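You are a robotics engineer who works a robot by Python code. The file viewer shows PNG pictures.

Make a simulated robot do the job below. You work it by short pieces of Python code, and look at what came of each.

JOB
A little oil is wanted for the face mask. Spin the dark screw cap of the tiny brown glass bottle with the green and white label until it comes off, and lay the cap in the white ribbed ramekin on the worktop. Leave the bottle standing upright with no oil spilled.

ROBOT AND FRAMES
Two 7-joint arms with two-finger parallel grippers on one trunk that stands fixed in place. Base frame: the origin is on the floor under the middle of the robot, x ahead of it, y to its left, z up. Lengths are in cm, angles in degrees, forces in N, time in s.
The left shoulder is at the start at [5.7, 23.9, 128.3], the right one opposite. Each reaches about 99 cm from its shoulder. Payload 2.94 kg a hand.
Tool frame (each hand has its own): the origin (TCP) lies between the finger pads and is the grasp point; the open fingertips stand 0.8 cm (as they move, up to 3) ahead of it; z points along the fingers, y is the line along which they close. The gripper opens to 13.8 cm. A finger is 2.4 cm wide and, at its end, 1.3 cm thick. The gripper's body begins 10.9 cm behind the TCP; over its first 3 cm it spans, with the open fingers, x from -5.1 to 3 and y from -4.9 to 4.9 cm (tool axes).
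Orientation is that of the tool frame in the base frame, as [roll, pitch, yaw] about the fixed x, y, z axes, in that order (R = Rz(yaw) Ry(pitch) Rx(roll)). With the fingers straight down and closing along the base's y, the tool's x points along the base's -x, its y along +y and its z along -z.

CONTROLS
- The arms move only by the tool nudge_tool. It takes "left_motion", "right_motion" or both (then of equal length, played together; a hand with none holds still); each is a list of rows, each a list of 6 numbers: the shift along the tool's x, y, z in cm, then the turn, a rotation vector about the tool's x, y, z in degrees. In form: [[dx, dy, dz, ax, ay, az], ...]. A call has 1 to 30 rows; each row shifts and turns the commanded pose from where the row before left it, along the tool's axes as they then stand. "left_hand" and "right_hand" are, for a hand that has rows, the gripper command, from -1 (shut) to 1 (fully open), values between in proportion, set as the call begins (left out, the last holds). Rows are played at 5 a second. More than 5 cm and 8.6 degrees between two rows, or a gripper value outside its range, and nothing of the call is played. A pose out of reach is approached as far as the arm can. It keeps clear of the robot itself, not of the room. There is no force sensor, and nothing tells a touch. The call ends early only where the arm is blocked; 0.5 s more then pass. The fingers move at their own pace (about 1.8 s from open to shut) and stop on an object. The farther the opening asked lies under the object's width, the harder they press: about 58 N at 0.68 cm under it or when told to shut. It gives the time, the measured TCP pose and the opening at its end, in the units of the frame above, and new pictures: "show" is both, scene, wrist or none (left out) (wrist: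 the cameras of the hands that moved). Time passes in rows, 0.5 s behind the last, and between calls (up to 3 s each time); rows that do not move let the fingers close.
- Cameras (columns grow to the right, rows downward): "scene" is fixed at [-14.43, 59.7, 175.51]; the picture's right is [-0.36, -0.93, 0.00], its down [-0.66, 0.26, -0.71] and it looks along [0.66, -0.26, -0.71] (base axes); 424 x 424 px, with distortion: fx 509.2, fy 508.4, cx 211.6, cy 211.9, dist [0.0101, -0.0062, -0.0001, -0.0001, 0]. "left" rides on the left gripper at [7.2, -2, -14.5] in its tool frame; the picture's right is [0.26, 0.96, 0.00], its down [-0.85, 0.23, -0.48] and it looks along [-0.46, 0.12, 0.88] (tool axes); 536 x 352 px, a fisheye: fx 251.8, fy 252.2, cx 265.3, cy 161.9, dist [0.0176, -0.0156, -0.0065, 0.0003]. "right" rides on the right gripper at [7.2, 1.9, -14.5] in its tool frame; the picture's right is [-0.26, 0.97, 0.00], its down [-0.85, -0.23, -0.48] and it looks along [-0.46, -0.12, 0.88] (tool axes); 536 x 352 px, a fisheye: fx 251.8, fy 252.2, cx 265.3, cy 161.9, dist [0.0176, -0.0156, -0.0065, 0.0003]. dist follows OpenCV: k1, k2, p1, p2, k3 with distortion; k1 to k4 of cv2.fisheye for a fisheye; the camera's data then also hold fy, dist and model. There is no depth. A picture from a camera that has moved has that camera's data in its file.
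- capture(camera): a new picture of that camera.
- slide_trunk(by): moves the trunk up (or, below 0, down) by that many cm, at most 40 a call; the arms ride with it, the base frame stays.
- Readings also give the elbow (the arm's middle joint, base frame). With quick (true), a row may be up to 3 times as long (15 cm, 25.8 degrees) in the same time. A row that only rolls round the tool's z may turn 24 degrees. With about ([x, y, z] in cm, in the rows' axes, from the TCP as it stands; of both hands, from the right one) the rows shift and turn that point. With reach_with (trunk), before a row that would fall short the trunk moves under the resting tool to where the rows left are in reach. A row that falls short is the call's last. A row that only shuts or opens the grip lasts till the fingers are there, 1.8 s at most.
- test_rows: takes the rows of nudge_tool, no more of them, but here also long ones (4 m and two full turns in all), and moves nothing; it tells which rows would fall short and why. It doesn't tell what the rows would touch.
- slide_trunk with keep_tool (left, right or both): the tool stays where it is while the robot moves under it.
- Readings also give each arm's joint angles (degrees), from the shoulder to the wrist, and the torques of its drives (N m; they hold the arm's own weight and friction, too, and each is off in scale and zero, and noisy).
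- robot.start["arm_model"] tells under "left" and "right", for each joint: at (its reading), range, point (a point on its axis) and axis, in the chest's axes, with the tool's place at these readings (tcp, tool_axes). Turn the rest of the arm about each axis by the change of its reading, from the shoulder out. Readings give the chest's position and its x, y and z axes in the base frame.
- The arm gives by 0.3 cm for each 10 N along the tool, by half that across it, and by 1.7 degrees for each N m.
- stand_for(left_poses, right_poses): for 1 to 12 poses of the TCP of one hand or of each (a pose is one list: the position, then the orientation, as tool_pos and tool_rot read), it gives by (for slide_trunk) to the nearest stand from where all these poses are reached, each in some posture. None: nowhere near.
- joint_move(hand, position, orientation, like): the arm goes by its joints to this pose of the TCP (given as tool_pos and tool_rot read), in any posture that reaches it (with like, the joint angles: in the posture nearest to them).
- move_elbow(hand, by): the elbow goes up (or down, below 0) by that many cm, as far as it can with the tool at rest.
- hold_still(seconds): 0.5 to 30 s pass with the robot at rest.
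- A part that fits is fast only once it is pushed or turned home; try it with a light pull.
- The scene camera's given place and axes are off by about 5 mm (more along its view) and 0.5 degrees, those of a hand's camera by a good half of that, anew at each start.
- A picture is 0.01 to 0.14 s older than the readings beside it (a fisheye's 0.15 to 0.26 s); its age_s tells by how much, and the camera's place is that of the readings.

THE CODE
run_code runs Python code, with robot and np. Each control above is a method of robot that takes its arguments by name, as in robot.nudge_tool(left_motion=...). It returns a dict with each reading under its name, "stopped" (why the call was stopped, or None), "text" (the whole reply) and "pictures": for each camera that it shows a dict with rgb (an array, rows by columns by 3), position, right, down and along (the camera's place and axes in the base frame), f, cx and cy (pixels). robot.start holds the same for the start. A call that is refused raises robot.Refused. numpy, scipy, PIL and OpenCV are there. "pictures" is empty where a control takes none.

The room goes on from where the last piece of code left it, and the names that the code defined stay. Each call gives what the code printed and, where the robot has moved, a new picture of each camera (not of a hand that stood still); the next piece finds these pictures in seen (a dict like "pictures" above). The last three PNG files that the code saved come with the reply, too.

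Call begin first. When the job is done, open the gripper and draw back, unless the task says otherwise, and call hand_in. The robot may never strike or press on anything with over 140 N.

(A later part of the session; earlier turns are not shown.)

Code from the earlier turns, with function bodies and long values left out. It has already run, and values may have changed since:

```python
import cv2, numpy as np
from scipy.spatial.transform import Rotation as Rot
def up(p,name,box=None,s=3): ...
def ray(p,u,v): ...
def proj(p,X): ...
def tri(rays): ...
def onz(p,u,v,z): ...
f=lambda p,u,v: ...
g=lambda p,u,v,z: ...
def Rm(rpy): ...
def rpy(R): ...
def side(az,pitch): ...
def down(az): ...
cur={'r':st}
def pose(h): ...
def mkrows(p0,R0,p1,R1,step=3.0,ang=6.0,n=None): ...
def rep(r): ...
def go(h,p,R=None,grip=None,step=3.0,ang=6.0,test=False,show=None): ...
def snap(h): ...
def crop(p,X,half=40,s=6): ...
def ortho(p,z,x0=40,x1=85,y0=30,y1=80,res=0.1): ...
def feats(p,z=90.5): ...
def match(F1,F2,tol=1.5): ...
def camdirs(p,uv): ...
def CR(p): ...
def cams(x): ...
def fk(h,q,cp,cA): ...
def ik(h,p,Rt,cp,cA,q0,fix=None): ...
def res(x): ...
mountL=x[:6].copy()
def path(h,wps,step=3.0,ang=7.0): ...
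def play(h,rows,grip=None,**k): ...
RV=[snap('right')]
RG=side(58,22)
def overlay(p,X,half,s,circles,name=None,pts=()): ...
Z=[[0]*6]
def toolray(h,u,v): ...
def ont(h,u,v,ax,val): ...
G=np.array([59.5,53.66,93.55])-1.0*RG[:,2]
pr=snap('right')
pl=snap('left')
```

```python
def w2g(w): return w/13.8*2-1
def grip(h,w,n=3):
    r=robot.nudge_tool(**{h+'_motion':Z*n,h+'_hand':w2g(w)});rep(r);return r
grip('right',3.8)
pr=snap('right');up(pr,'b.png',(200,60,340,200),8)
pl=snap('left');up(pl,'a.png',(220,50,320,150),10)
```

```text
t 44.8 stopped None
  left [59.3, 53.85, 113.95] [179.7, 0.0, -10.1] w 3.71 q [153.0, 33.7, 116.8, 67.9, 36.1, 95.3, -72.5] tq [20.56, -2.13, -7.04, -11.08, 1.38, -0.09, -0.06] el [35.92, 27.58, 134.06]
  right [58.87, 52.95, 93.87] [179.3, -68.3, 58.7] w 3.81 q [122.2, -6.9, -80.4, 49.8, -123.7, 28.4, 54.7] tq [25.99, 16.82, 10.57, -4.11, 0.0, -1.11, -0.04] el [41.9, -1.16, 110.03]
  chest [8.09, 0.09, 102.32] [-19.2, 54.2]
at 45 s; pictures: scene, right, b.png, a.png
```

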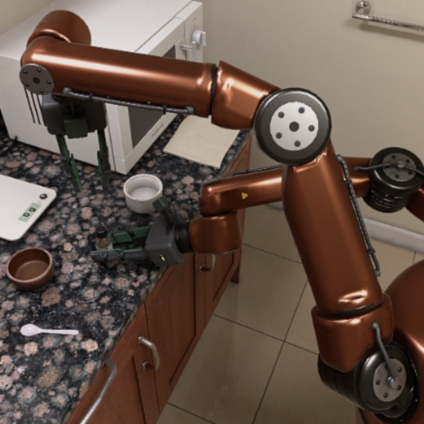

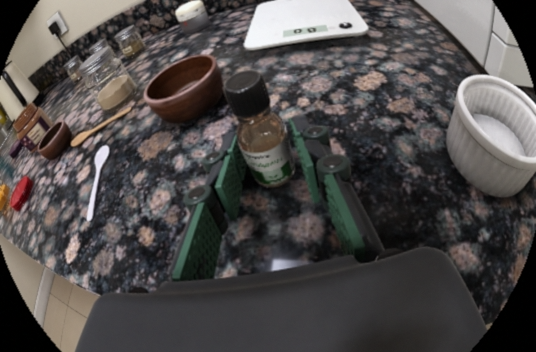

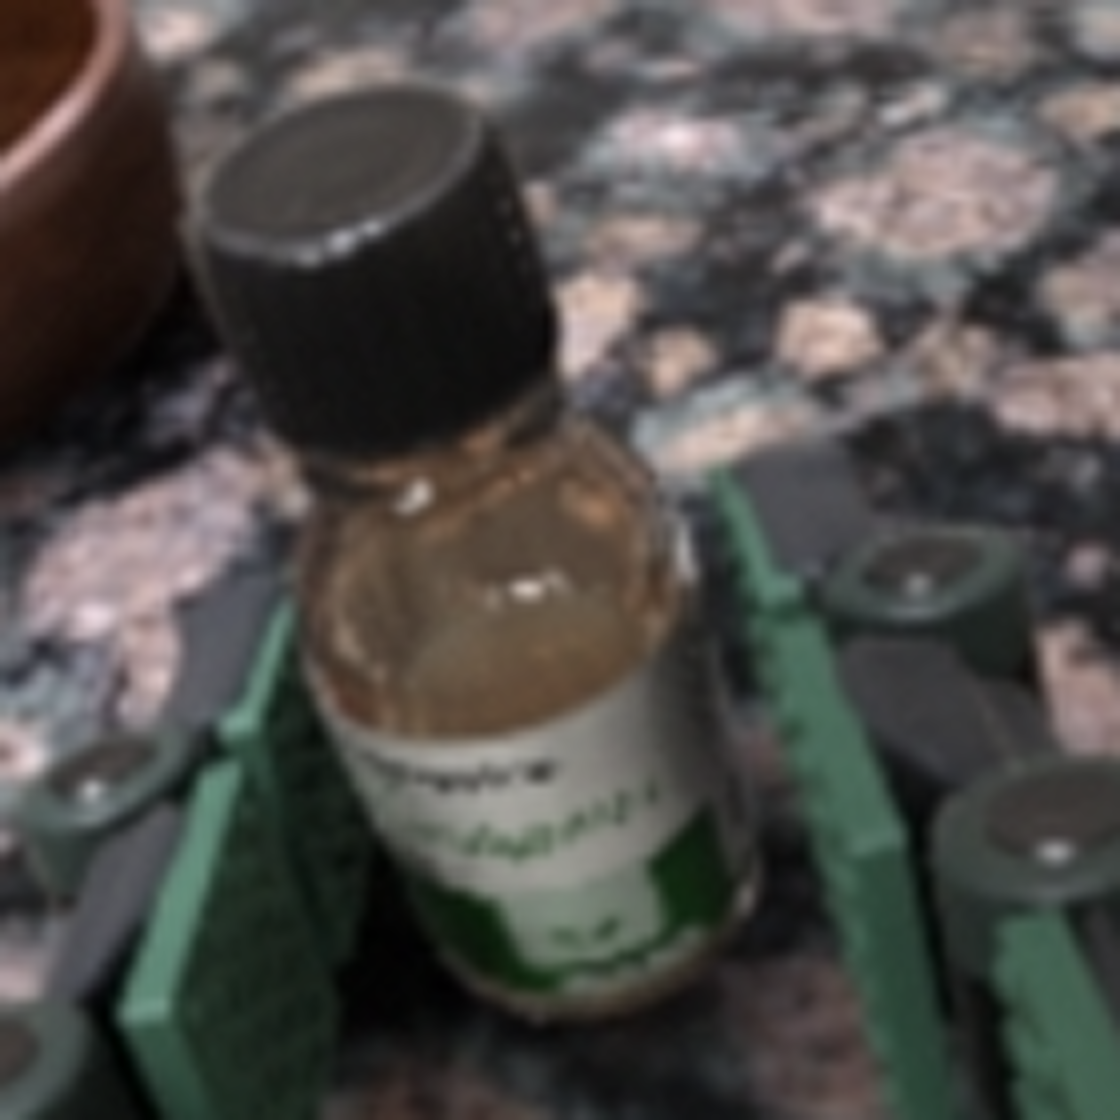

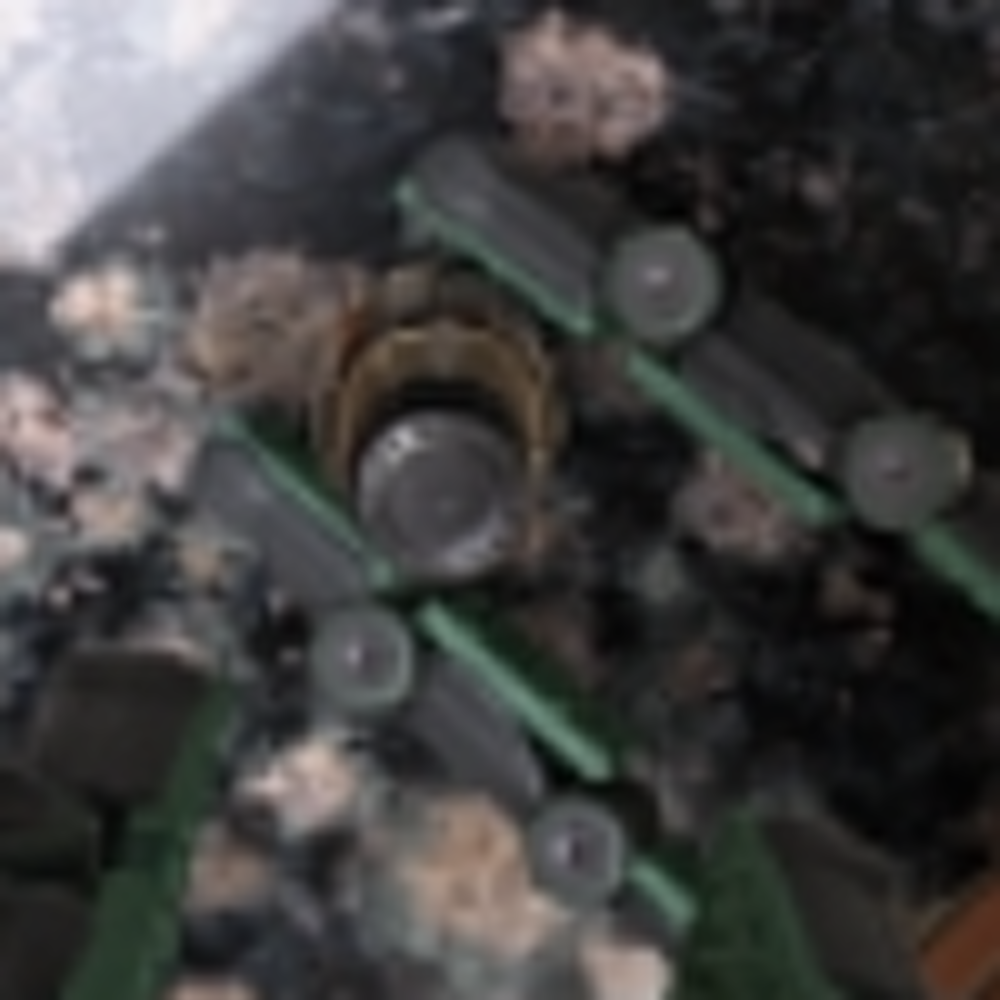

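```python
grip('right',3.3);grip('right',2.9);grip('right',2.0,4)
pr=snap('right');up(pr,'b.png',(200,60,340,200),8)
pl=snap('left');up(pl,'a.png',(220,50,320,150),10)
```

```text
t 45.8 stopped None
  left [59.3, 53.84, 113.95] [179.7, 0.0, -10.1] w 3.74 q [153.0, 33.7, 116.8, 67.9, 36.1, 95.3, -72.5] tq [20.29, -1.85, -7.41, -11.16, 1.42, -0.09, -0.01] el [35.92, 27.58, 134.06]
  right [58.81, 52.98, 93.89] [179.3, -68.2, 58.7] w 3.28 q [122.3, -6.9, -80.4, 49.8, -123.6, 28.4, 54.6] tq [25.72, 15.64, 10.72, -4.12, 0.12, -1.22, -0.02] el [41.94, -1.45, 110.01]
  chest [8.09, 0.09, 102.32] [-19.2, 54.2]
t 46.7 stopped None
  left [59.3, 53.84, 113.95] [179.7, 0.0, -10.1] w 3.74 q [153.0, 33.7, 116.8, 67.9, 36.1, 95.3, -72.5] tq [20.22, -1.9, -7.24, -11.06, 1.36, -0.11, -0.04] el [35.92, 27.58, 134.06]
  right [58.85, 52.96, 93.9] [179.4, -68.1, 58.6] w 3.04 q [122.2, -6.9, -80.3, 49.7, -123.1, 28.4, 54.1] tq [25.39, 16.19, 10.69, -4.49, -0.03, -1.16, 0.0] el [42.08, -1.18, 109.85]
  chest [8.09, 0.09, 102.32] [-19.2, 54.2]
t 48.1 stopped None
  left [59.3, 53.84, 113.95] [179.7, 0.0, -10.1] w 3.73 q [153.0, 33.7, 116.8, 67.9, 36.1, 95.3, -72.5] tq [20.11, -2.19, -7.09, -11.3, 1.39, -0.08, 0.0] el [35.92, 27.58, 134.06]
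  right [58.88, 52.95, 93.9] [179.7, -68.5, 58.4] w 3.04 q [122.1, -6.8, -80.4, 50.0, -124.3, 28.3, 55.3] tq [26.08, 16.21, 10.7, -3.86, 0.01, -1.12, 0.0] el [42.07, -1.32, 109.81]
  chest [8.09, 0.09, 102.32] [-19.2, 54.2]
at 48 s; pictures: scene, right, b.png, a.png
```

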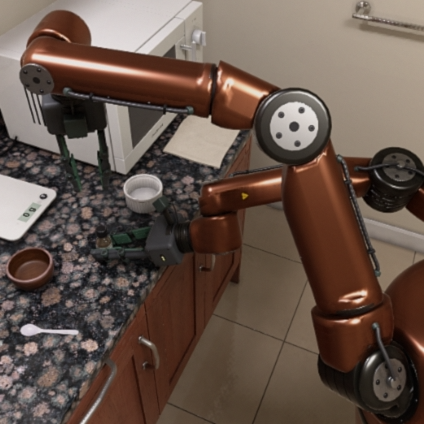

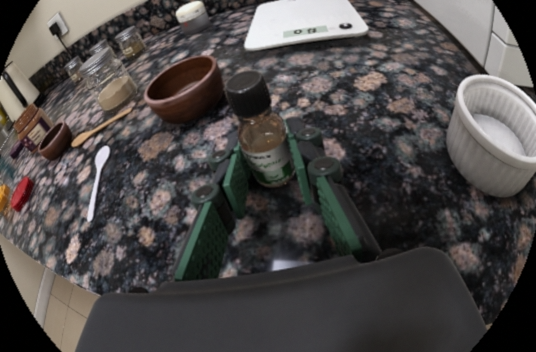

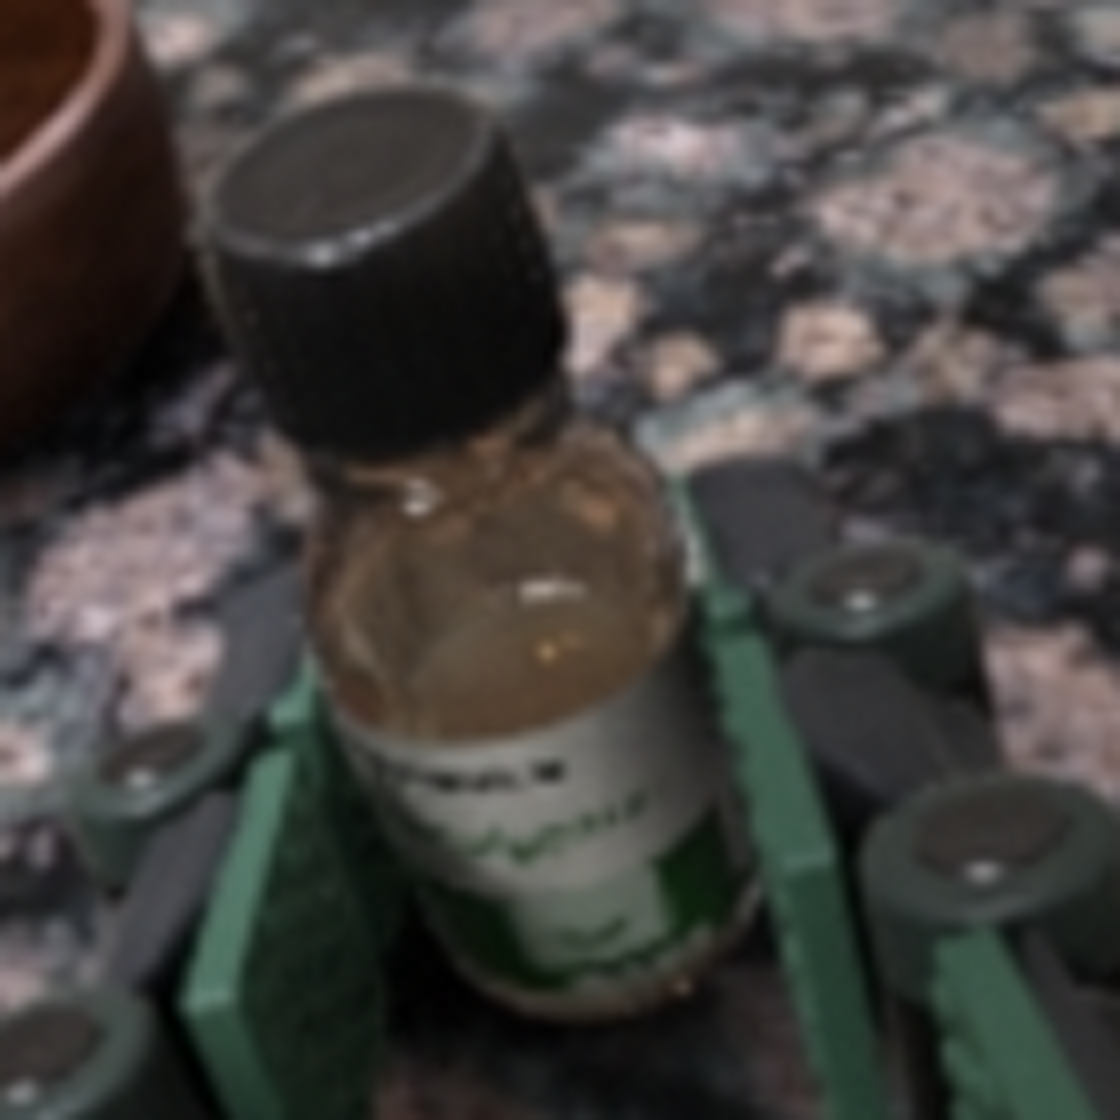

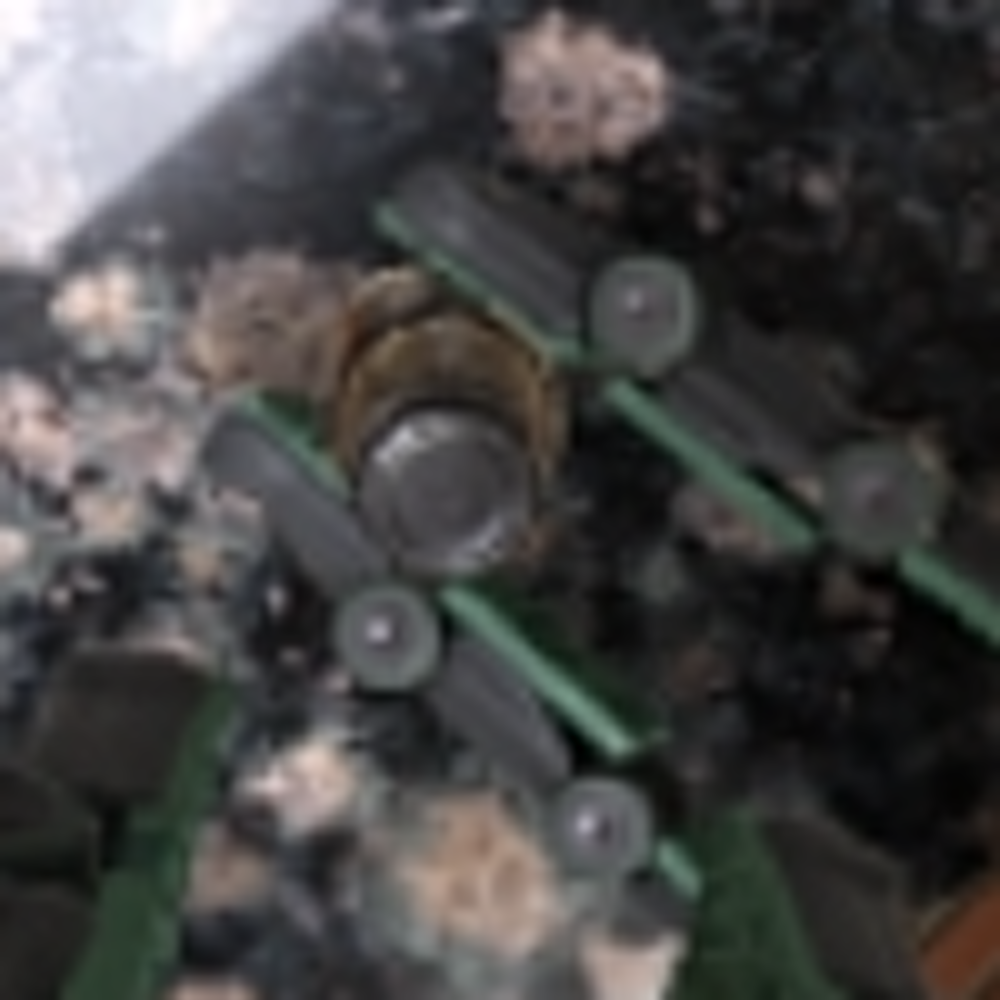

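```python
CAP=np.array([59.49,53.68,98.8])
r=go('left',[59.49,53.68,110],down(-85),ang=8)
r=go('left',[59.49,53.68,103.5],down(-85),step=1.5)
cur['r']=robot.hold_still(seconds=0.5);rep(cur['r'])
pr=snap('right');up(pr,'b.png',(170,0,340,170),6)
pl=snap('left');up(pl,'a.png',(200,70,330,200),8)
```

```text
t 50.6 stopped None
  left [59.65, 53.54, 110.09] [-179.6, -0.3, -84.9] w 3.73 q [155.1, 34.0, 122.4, 74.0, 32.8, 87.7, -146.0] tq [20.5, -1.9, -6.74, -11.79, 1.36, -0.21, -0.08] el [35.26, 27.4, 134.08]
  right [58.84, 52.97, 93.9] [179.7, -68.5, 58.4] w 3.04 q [122.6, -6.6, -80.2, 50.3, -124.2, 28.6, 55.3] tq [25.62, 16.04, 10.6, -4.23, -0.09, -1.22, 0.07] el [42.05, -1.39, 109.87]
  chest [8.28, 0.07, 102.0] [-19.2, 54.2]
t 52.1 stopped None
  left [59.38, 53.74, 103.5] [179.9, 0.3, -84.9] w 3.74 q [153.4, 32.6, 125.6, 83.2, 34.2, 78.2, -148.3] tq [19.67, -2.29, -7.04, -11.65, 1.46, -0.19, -0.03] el [36.65, 26.48, 133.63]
  right [58.84, 52.97, 93.9] [179.7, -68.5, 58.4] w 3.04 q [122.6, -6.6, -80.2, 50.3, -124.2, 28.6, 55.3] tq [25.39, 15.97, 10.92, -5.0, -0.08, -1.28, -0.01] el [42.05, -1.39, 109.87]
  chest [8.28, 0.07, 102.0] [-19.2, 54.2]
t 52.6 stopped None
  left [59.5, 53.72, 103.39] [179.9, 0.3, -84.9] w 3.74 q [153.3, 32.6, 125.6, 83.2, 34.2, 78.1, -148.3] tq [20.41, -1.8, -7.45, -11.86, 1.37, -0.07, -0.01] el [36.41, 26.47, 133.61]
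  right [58.84, 52.97, 93.9] [179.7, -68.5, 58.4] w 3.04 q [122.6, -6.6, -80.2, 50.3, -124.2, 28.6, 55.3] tq [26.21, 16.03, 10.43, -4.17, 0.0, -1.18, 0.03] el [42.05, -1.39, 109.87]
  chest [8.29, 0.07, 102.0] [-19.2, 54.2]
at 53 s; pictures: scene, left, b.png, a.png
```

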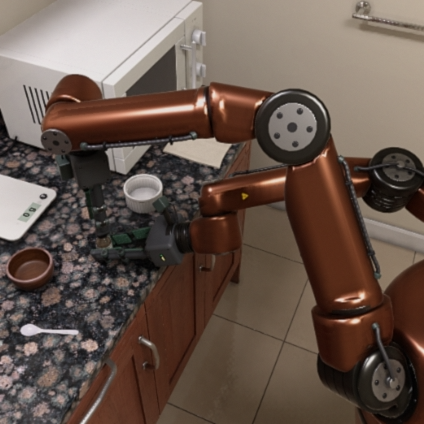

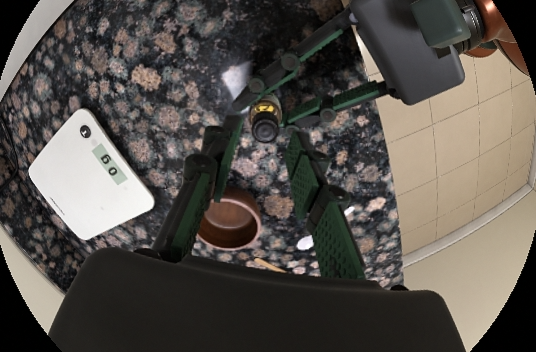

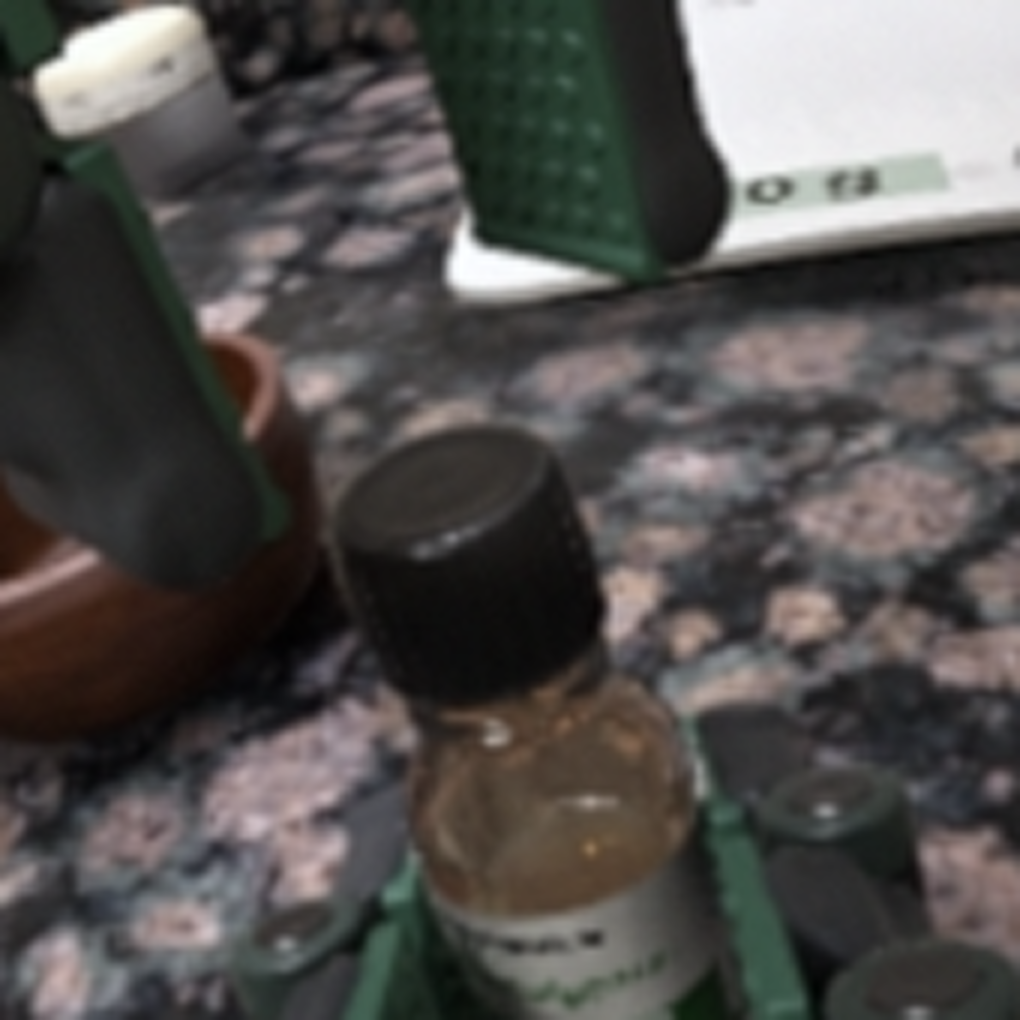

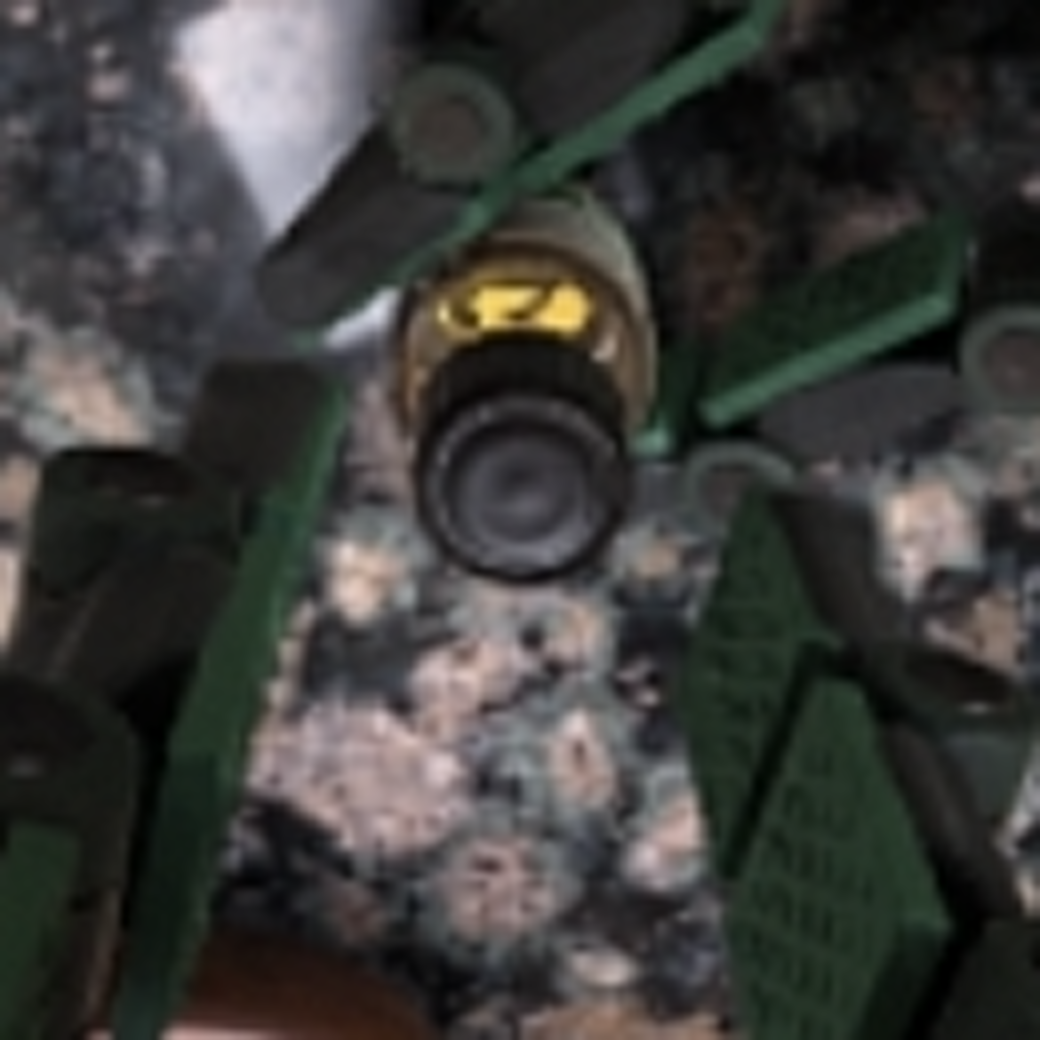

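```python
def capintool(u,v,zt):
    o,d=toolray('left',u,v);return (o+d*(zt-o[2])/d[2]).round(2)
print(capintool(200+523.5/8-.5,70+487.5/8-.5,103.45-98.8))
# right cam: left finger tip corners vs cap
q=lambda u,v:ray(pr,170+(u+.5)/6-.5,(v+.5)/6-.5)
def nearaxis(ry,xy):
    o,d=ry;t=((np.array(xy)-o[:2])@d[:2])/(d[:2]@d[:2]);return (o+t*d).round(2)
tp,tR=pose('left')
print('cap top',nearaxis(q(445,490),CAP[:2]))
for uv,c in [((640,280),[1.2,-1.87,3]),((478,240),[-1.2,-1.87,3]),((288,520),[1.2,1.87,3])]:
    w=tp+tR@c;print(w.round(2),nearaxis(q(*uv),w[:2]))
r=go('left',[59.49,53.68,100.6],down(-85),step=0.8)
cur['r']=robot.hold_still(seconds=0.5);rep(cur['r'])
pr=snap('right');up(pr,'b.png',(170,0,340,170),6)
pl=snap('left');up(pl,'a.png',(200,70,330,200),8)
```

```text
[0.04 0.1  4.65]
cap top [59.56 53.65 99.  ]
[ 61.46  52.71 100.38] [ 61.48  52.7  100.41]
[ 61.25  55.1  100.39] [ 61.37  55.03 100.4 ]
[ 57.74  52.37 100.39] [ 57.72  52.38 100.32]
t 54.0 stopped None
  left [59.3, 53.85, 100.61] [179.9, 0.3, -84.9] w 3.76 q [152.4, 32.5, 127.2, 86.5, 35.1, 74.2, -149.3] tq [20.99, -1.62, -7.43, -11.52, 1.3, -0.2, -0.08] el [37.17, 26.4, 133.03]
  right [58.83, 52.98, 93.9] [179.7, -68.5, 58.4] w 3.04 q [122.6, -6.6, -80.2, 50.3, -124.2, 28.6, 55.3] tq [25.62, 16.13, 10.94, -4.18, 0.03, -1.21, 0.01] el [42.05, -1.39, 109.87]
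  chest [8.28, 0.07, 102.0] [-19.2, 54.2]
t 54.5 stopped None
  left [59.27, 53.86, 100.62] [-180.0, 0.4, -84.9] w 3.73 q [152.4, 32.5, 127.2, 86.5, 35.1, 74.2, -149.3] tq [20.85, -1.54, -7.7, -11.97, 1.29, -0.03, 0.0] el [37.17, 26.4, 133.03]
  right [58.83, 52.98, 93.9] [179.7, -68.5, 58.4] w 3.04 q [122.6, -6.7, -80.2, 50.3, -124.2, 28.6, 55.3] tq [26.12, 16.27, 10.66, -4.05, -0.02, -1.14, 0.05] el [42.05, -1.39, 109.87]
  chest [8.28, 0.07, 102.0] [-19.2, 54.2]
at 55 s; pictures: scene, left, b.png, a.png
```

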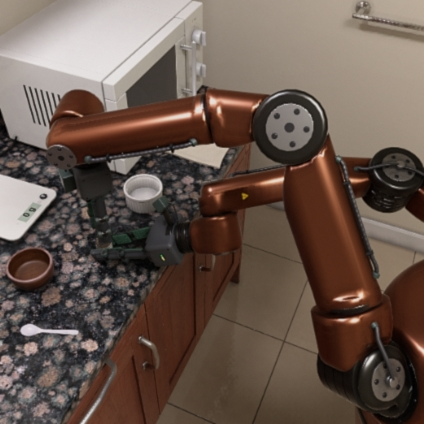

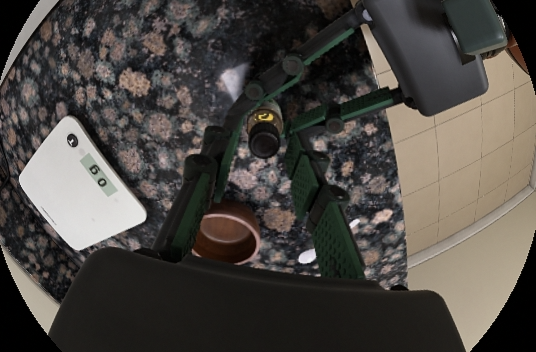

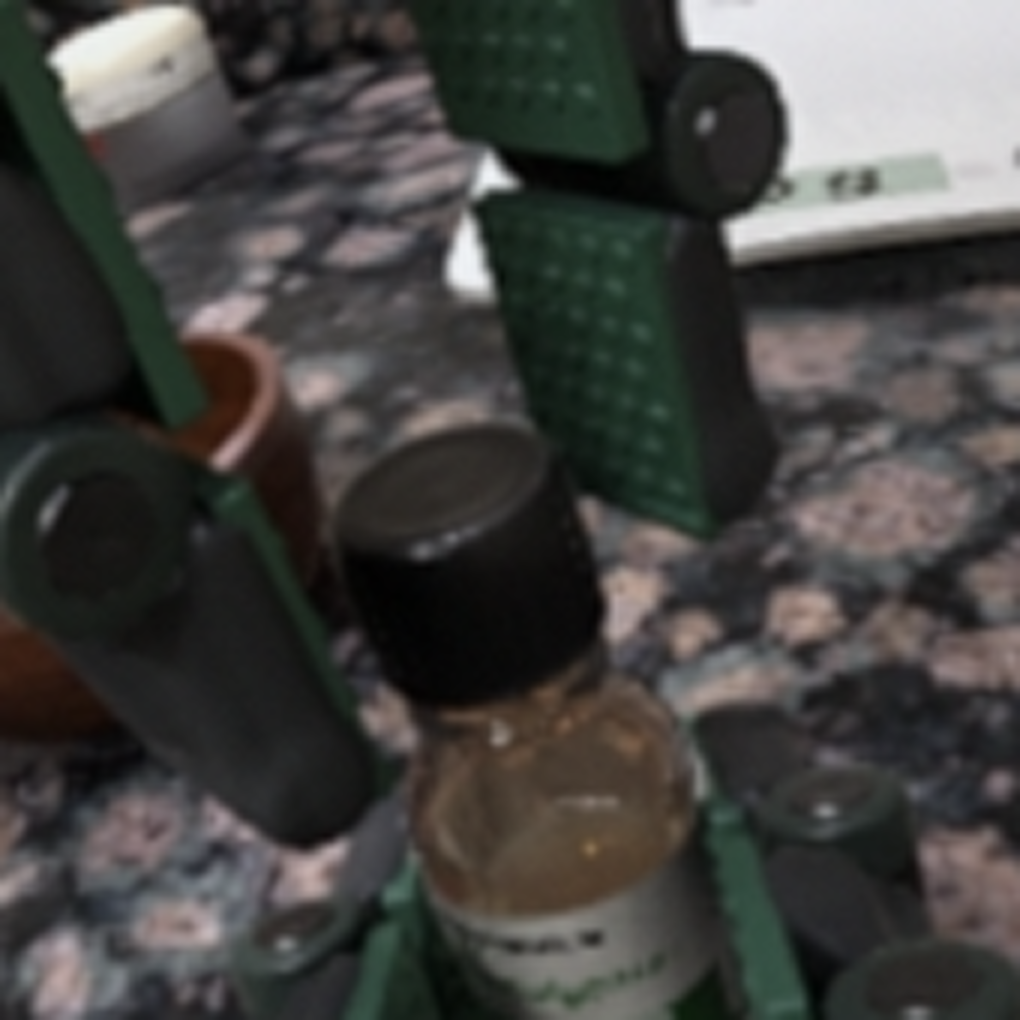

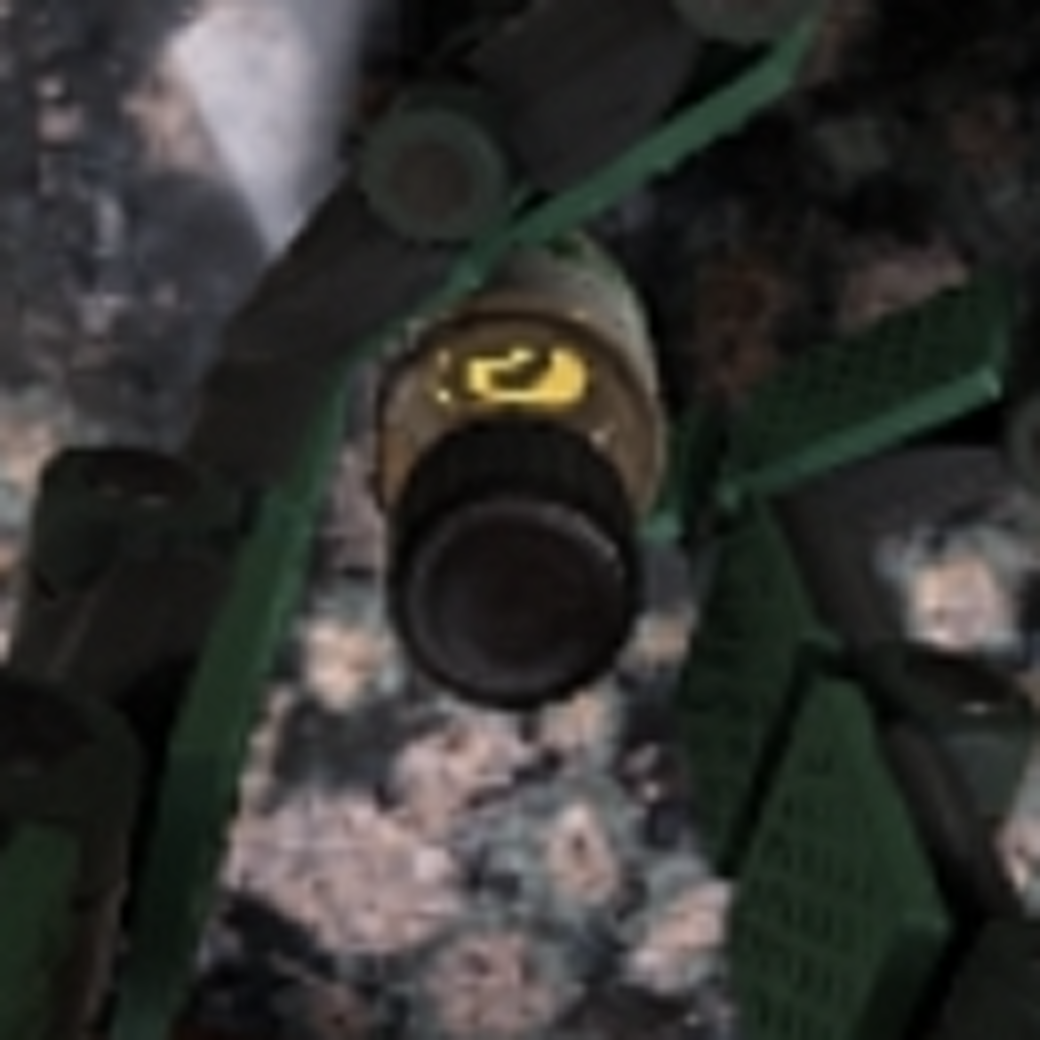

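```python
c=capintool(200+513/8-.5,70+598/8-.5,100.62-98.8);print(c)
tp,tR=pose('left');print(tp+tR@c)
r=go('left',[59.46,53.72,100.5],down(-85),step=0.8)
cur['r']=robot.hold_still(seconds=0.5);rep(cur['r'])
grip('left',2.8)
pr=snap('right');up(pr,'b.png',(170,0,340,170),6)
pl=snap('left');up(pl,'a.png',(200,70,330,200),8)
```

```text
[ 0.05 -0.02  1.82]
[59.29323595 53.82463264 98.79969529]
t 55.1 stopped None
  left [59.66, 53.74, 100.6] [179.7, -0.1, -84.9] w 3.77 q [152.0, 32.8, 127.4, 85.7, 35.2, 75.0, -149.0] tq [20.18, -0.93, -7.29, -12.26, 1.39, 0.04, 0.0] el [37.09, 26.49, 133.03]
  right [58.83, 52.98, 93.9] [179.7, -68.5, 58.4] w 3.04 q [122.6, -6.6, -80.2, 50.3, -124.2, 28.6, 55.3] tq [26.12, 16.01, 10.61, -4.61, -0.13, -1.26, -0.08] el [42.05, -1.39, 109.87]
  chest [8.29, 0.08, 102.0] [-19.2, 54.2]
t 55.6 stopped None
  left [59.65, 53.74, 100.6] [179.7, -0.1, -84.9] w 3.72 q [152.0, 32.8, 127.4, 85.7, 35.2, 75.0, -149.0] tq [20.68, -1.13, -7.5, -11.74, 1.34, -0.08, -0.02] el [37.22, 26.78, 133.09]
  right [58.83, 52.98, 93.9] [179.7, -68.5, 58.4] w 3.04 q [122.6, -6.6, -80.2, 50.3, -124.2, 28.6, 55.3] tq [25.8, 16.19, 10.74, -3.95, 0.01, -1.13, -0.02] el [42.05, -1.39, 109.87]
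  chest [8.28, 0.07, 102.0] [-19.2, 54.2]
t 56.7 stopped None
  left [59.58, 53.6, 100.54] [179.8, -0.3, -85.3] w 2.78 q [152.1, 32.8, 127.6, 85.8, 35.1, 75.0, -149.4] tq [20.59, -1.61, -7.63, -11.95, 1.33, -0.07, -0.05] el [37.13, 26.45, 132.64]
  right [58.83, 52.98, 93.9] [179.7, -68.5, 58.4] w 3.04 q [122.6, -6.6, -80.2, 50.3, -124.2, 28.6, 55.3] tq [25.75, 16.35, 10.89, -4.12, -0.02, -1.16, -0.01] el [42.05, -1.39, 109.87]
  chest [8.29, 0.07, 102.0] [-19.2, 54.2]
at 57 s; pictures: scene, left, b.png, a.png
```

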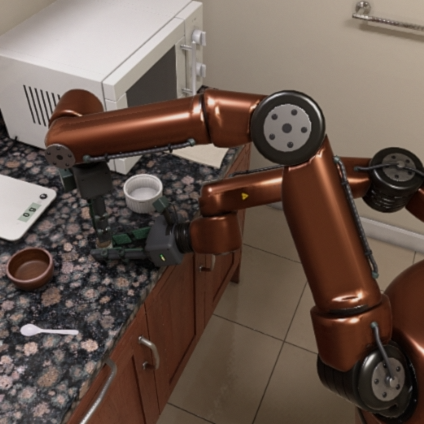

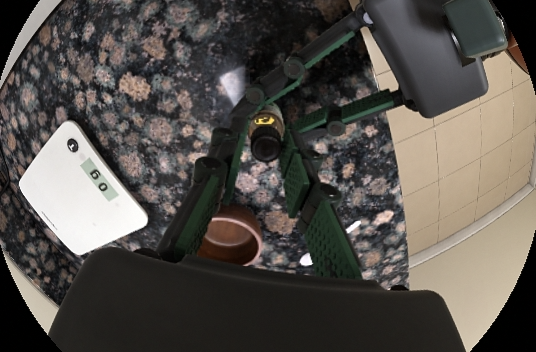

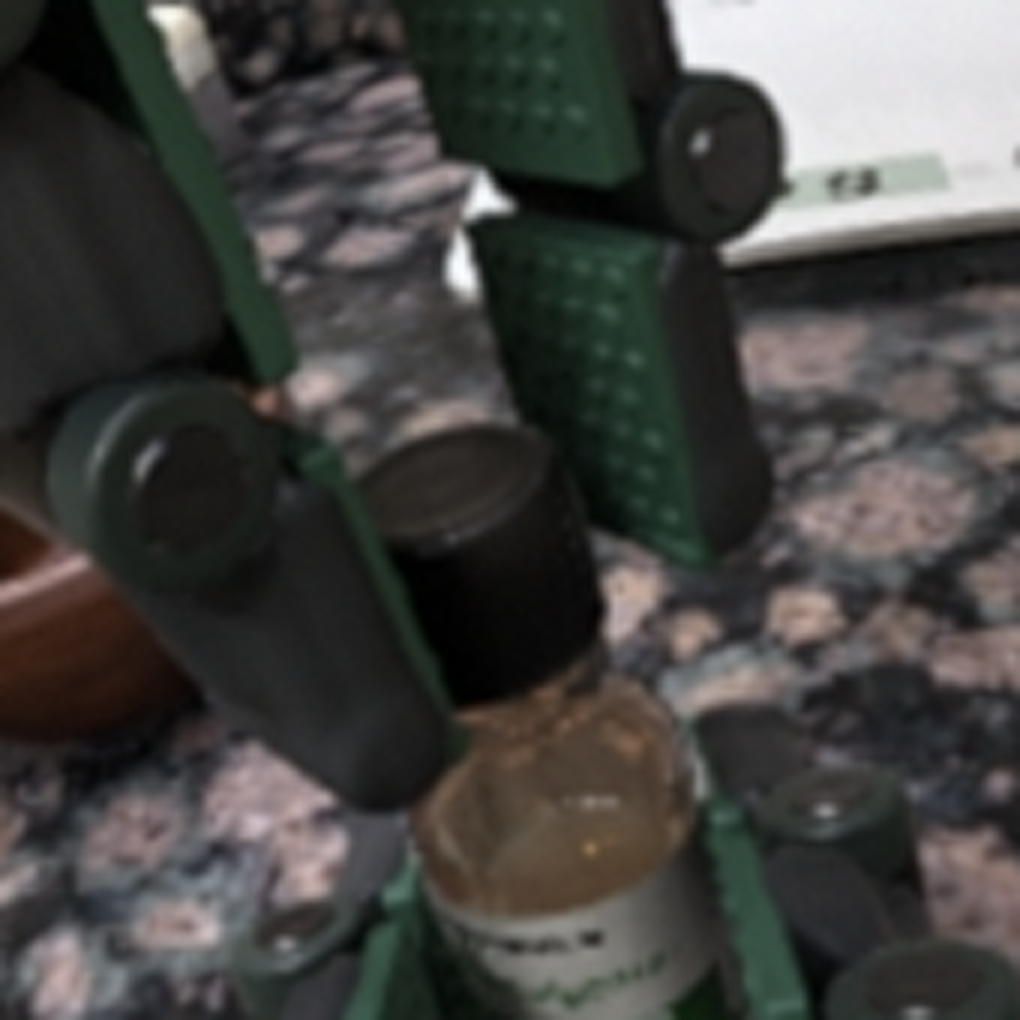

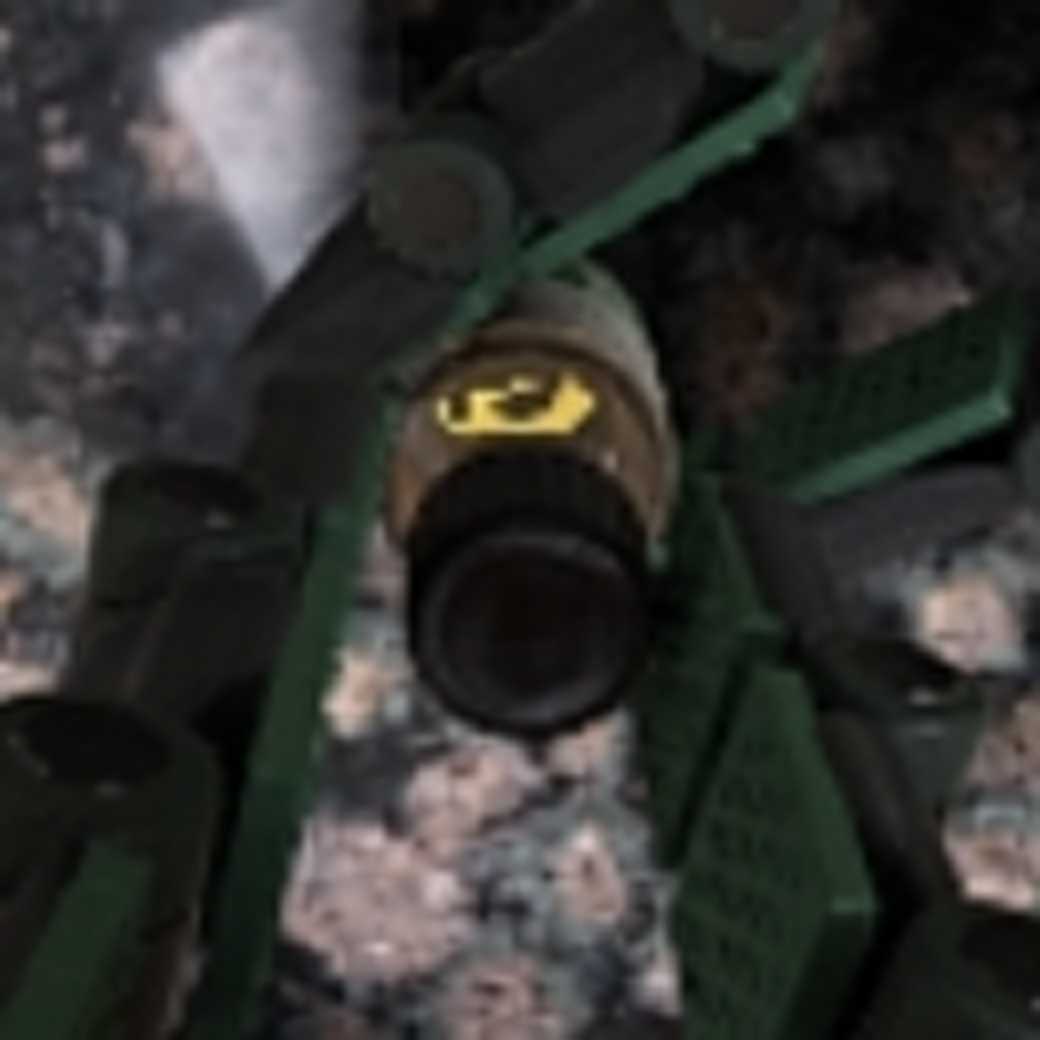

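```python
c=capintool(200+529/8-.5,70+628/8-.5,100.55-98.8);print(c)
r=robot.nudge_tool(left_motion=[[float(c[0])*.8,float(c[1])*.7,0,0,0,0]]+Z*2);rep(r)
pl=snap('left');up(pl,'c.png',(200,70,330,200),8)
```

```text
[-0.17  0.19  1.75]
t 57.3 stopped None
  left [59.47, 53.67, 100.59] [179.8, -0.3, -85.3] w 2.78 q [152.1, 33.0, 127.5, 85.8, 35.0, 74.9, -149.6] tq [21.06, -1.17, -7.56, -11.51, 1.32, -0.12, 0.0] el [36.84, 26.73, 132.95]
  right [58.83, 52.98, 93.9] [179.7, -68.5, 58.4] w 3.04 q [122.6, -6.6, -80.2, 50.3, -124.2, 28.6, 55.3] tq [25.9, 16.1, 10.59, -4.02, -0.01, -1.2, 0.02] el [42.05, -1.39, 109.87]
  chest [8.28, 0.07, 102.0] [-19.2, 54.2]
at 57 s; pictures: scene, c.png
```

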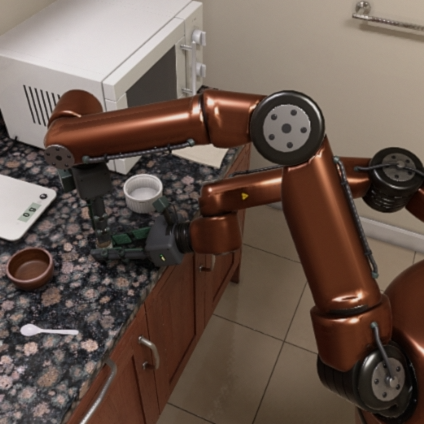

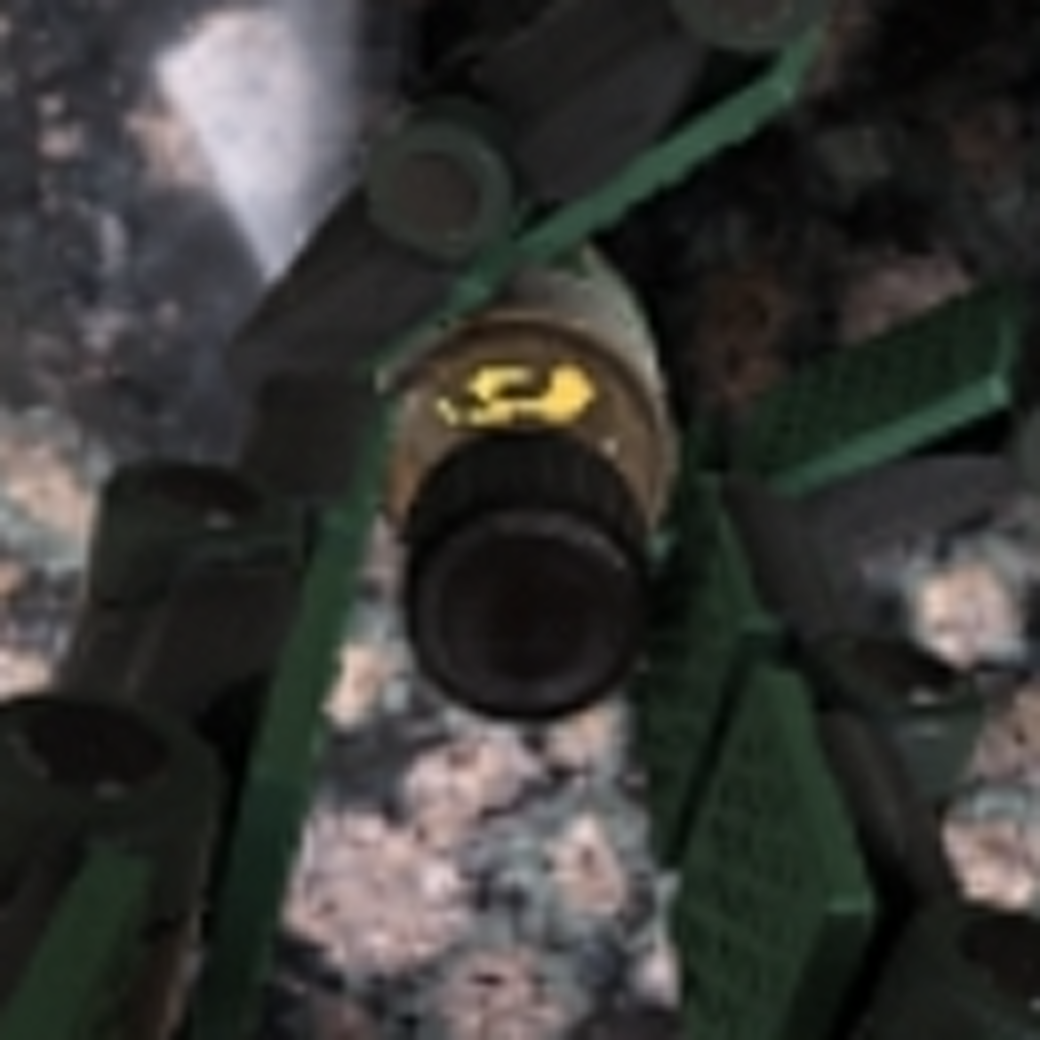

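```python
grip('left',2.3);grip('left',1.3,4)
pr=snap('right');up(pr,'b.png',(170,30,340,200),6)
pl=snap('left');up(pl,'a.png',(200,70,330,200),8)
```

```text
t 58.5 stopped None
  left [59.4, 53.86, 100.45] [-179.9, -0.5, -85.4] w 2.37 q [152.4, 33.2, 127.5, 86.1, 35.1, 74.7, -149.8] tq [20.11, -1.45, -7.23, -12.44, 1.47, -0.12, 0.0] el [36.99, 26.73, 133.24]
  right [58.84, 52.98, 93.9] [179.5, -68.5, 58.4] w 3.04 q [122.6, -6.7, -80.2, 50.3, -124.2, 28.6, 55.3] tq [25.88, 16.31, 10.98, -4.1, 0.07, -1.23, -0.03] el [42.05, -1.39, 109.87]
  chest [8.29, 0.07, 102.0] [-19.2, 54.2]
t 60.1 stopped None
  left [59.42, 53.86, 100.45] [180.0, -0.5, -85.4] w 2.37 q [152.2, 33.2, 127.5, 85.9, 35.1, 74.8, -149.8] tq [20.7, -2.03, -7.34, -12.3, 1.64, -0.23, -0.02] el [36.66, 27.0, 132.9]
  right [58.85, 52.98, 93.9] [179.7, -68.5, 58.3] w 3.04 q [122.5, -6.7, -80.1, 50.2, -124.1, 28.6, 55.2] tq [26.19, 15.03, 10.71, -3.3, 0.09, -1.32, 0.06] el [42.05, -1.39, 109.87]
  chest [8.29, 0.07, 102.0] [-19.2, 54.2]
at 60 s; pictures: scene, left, b.png, a.png
```

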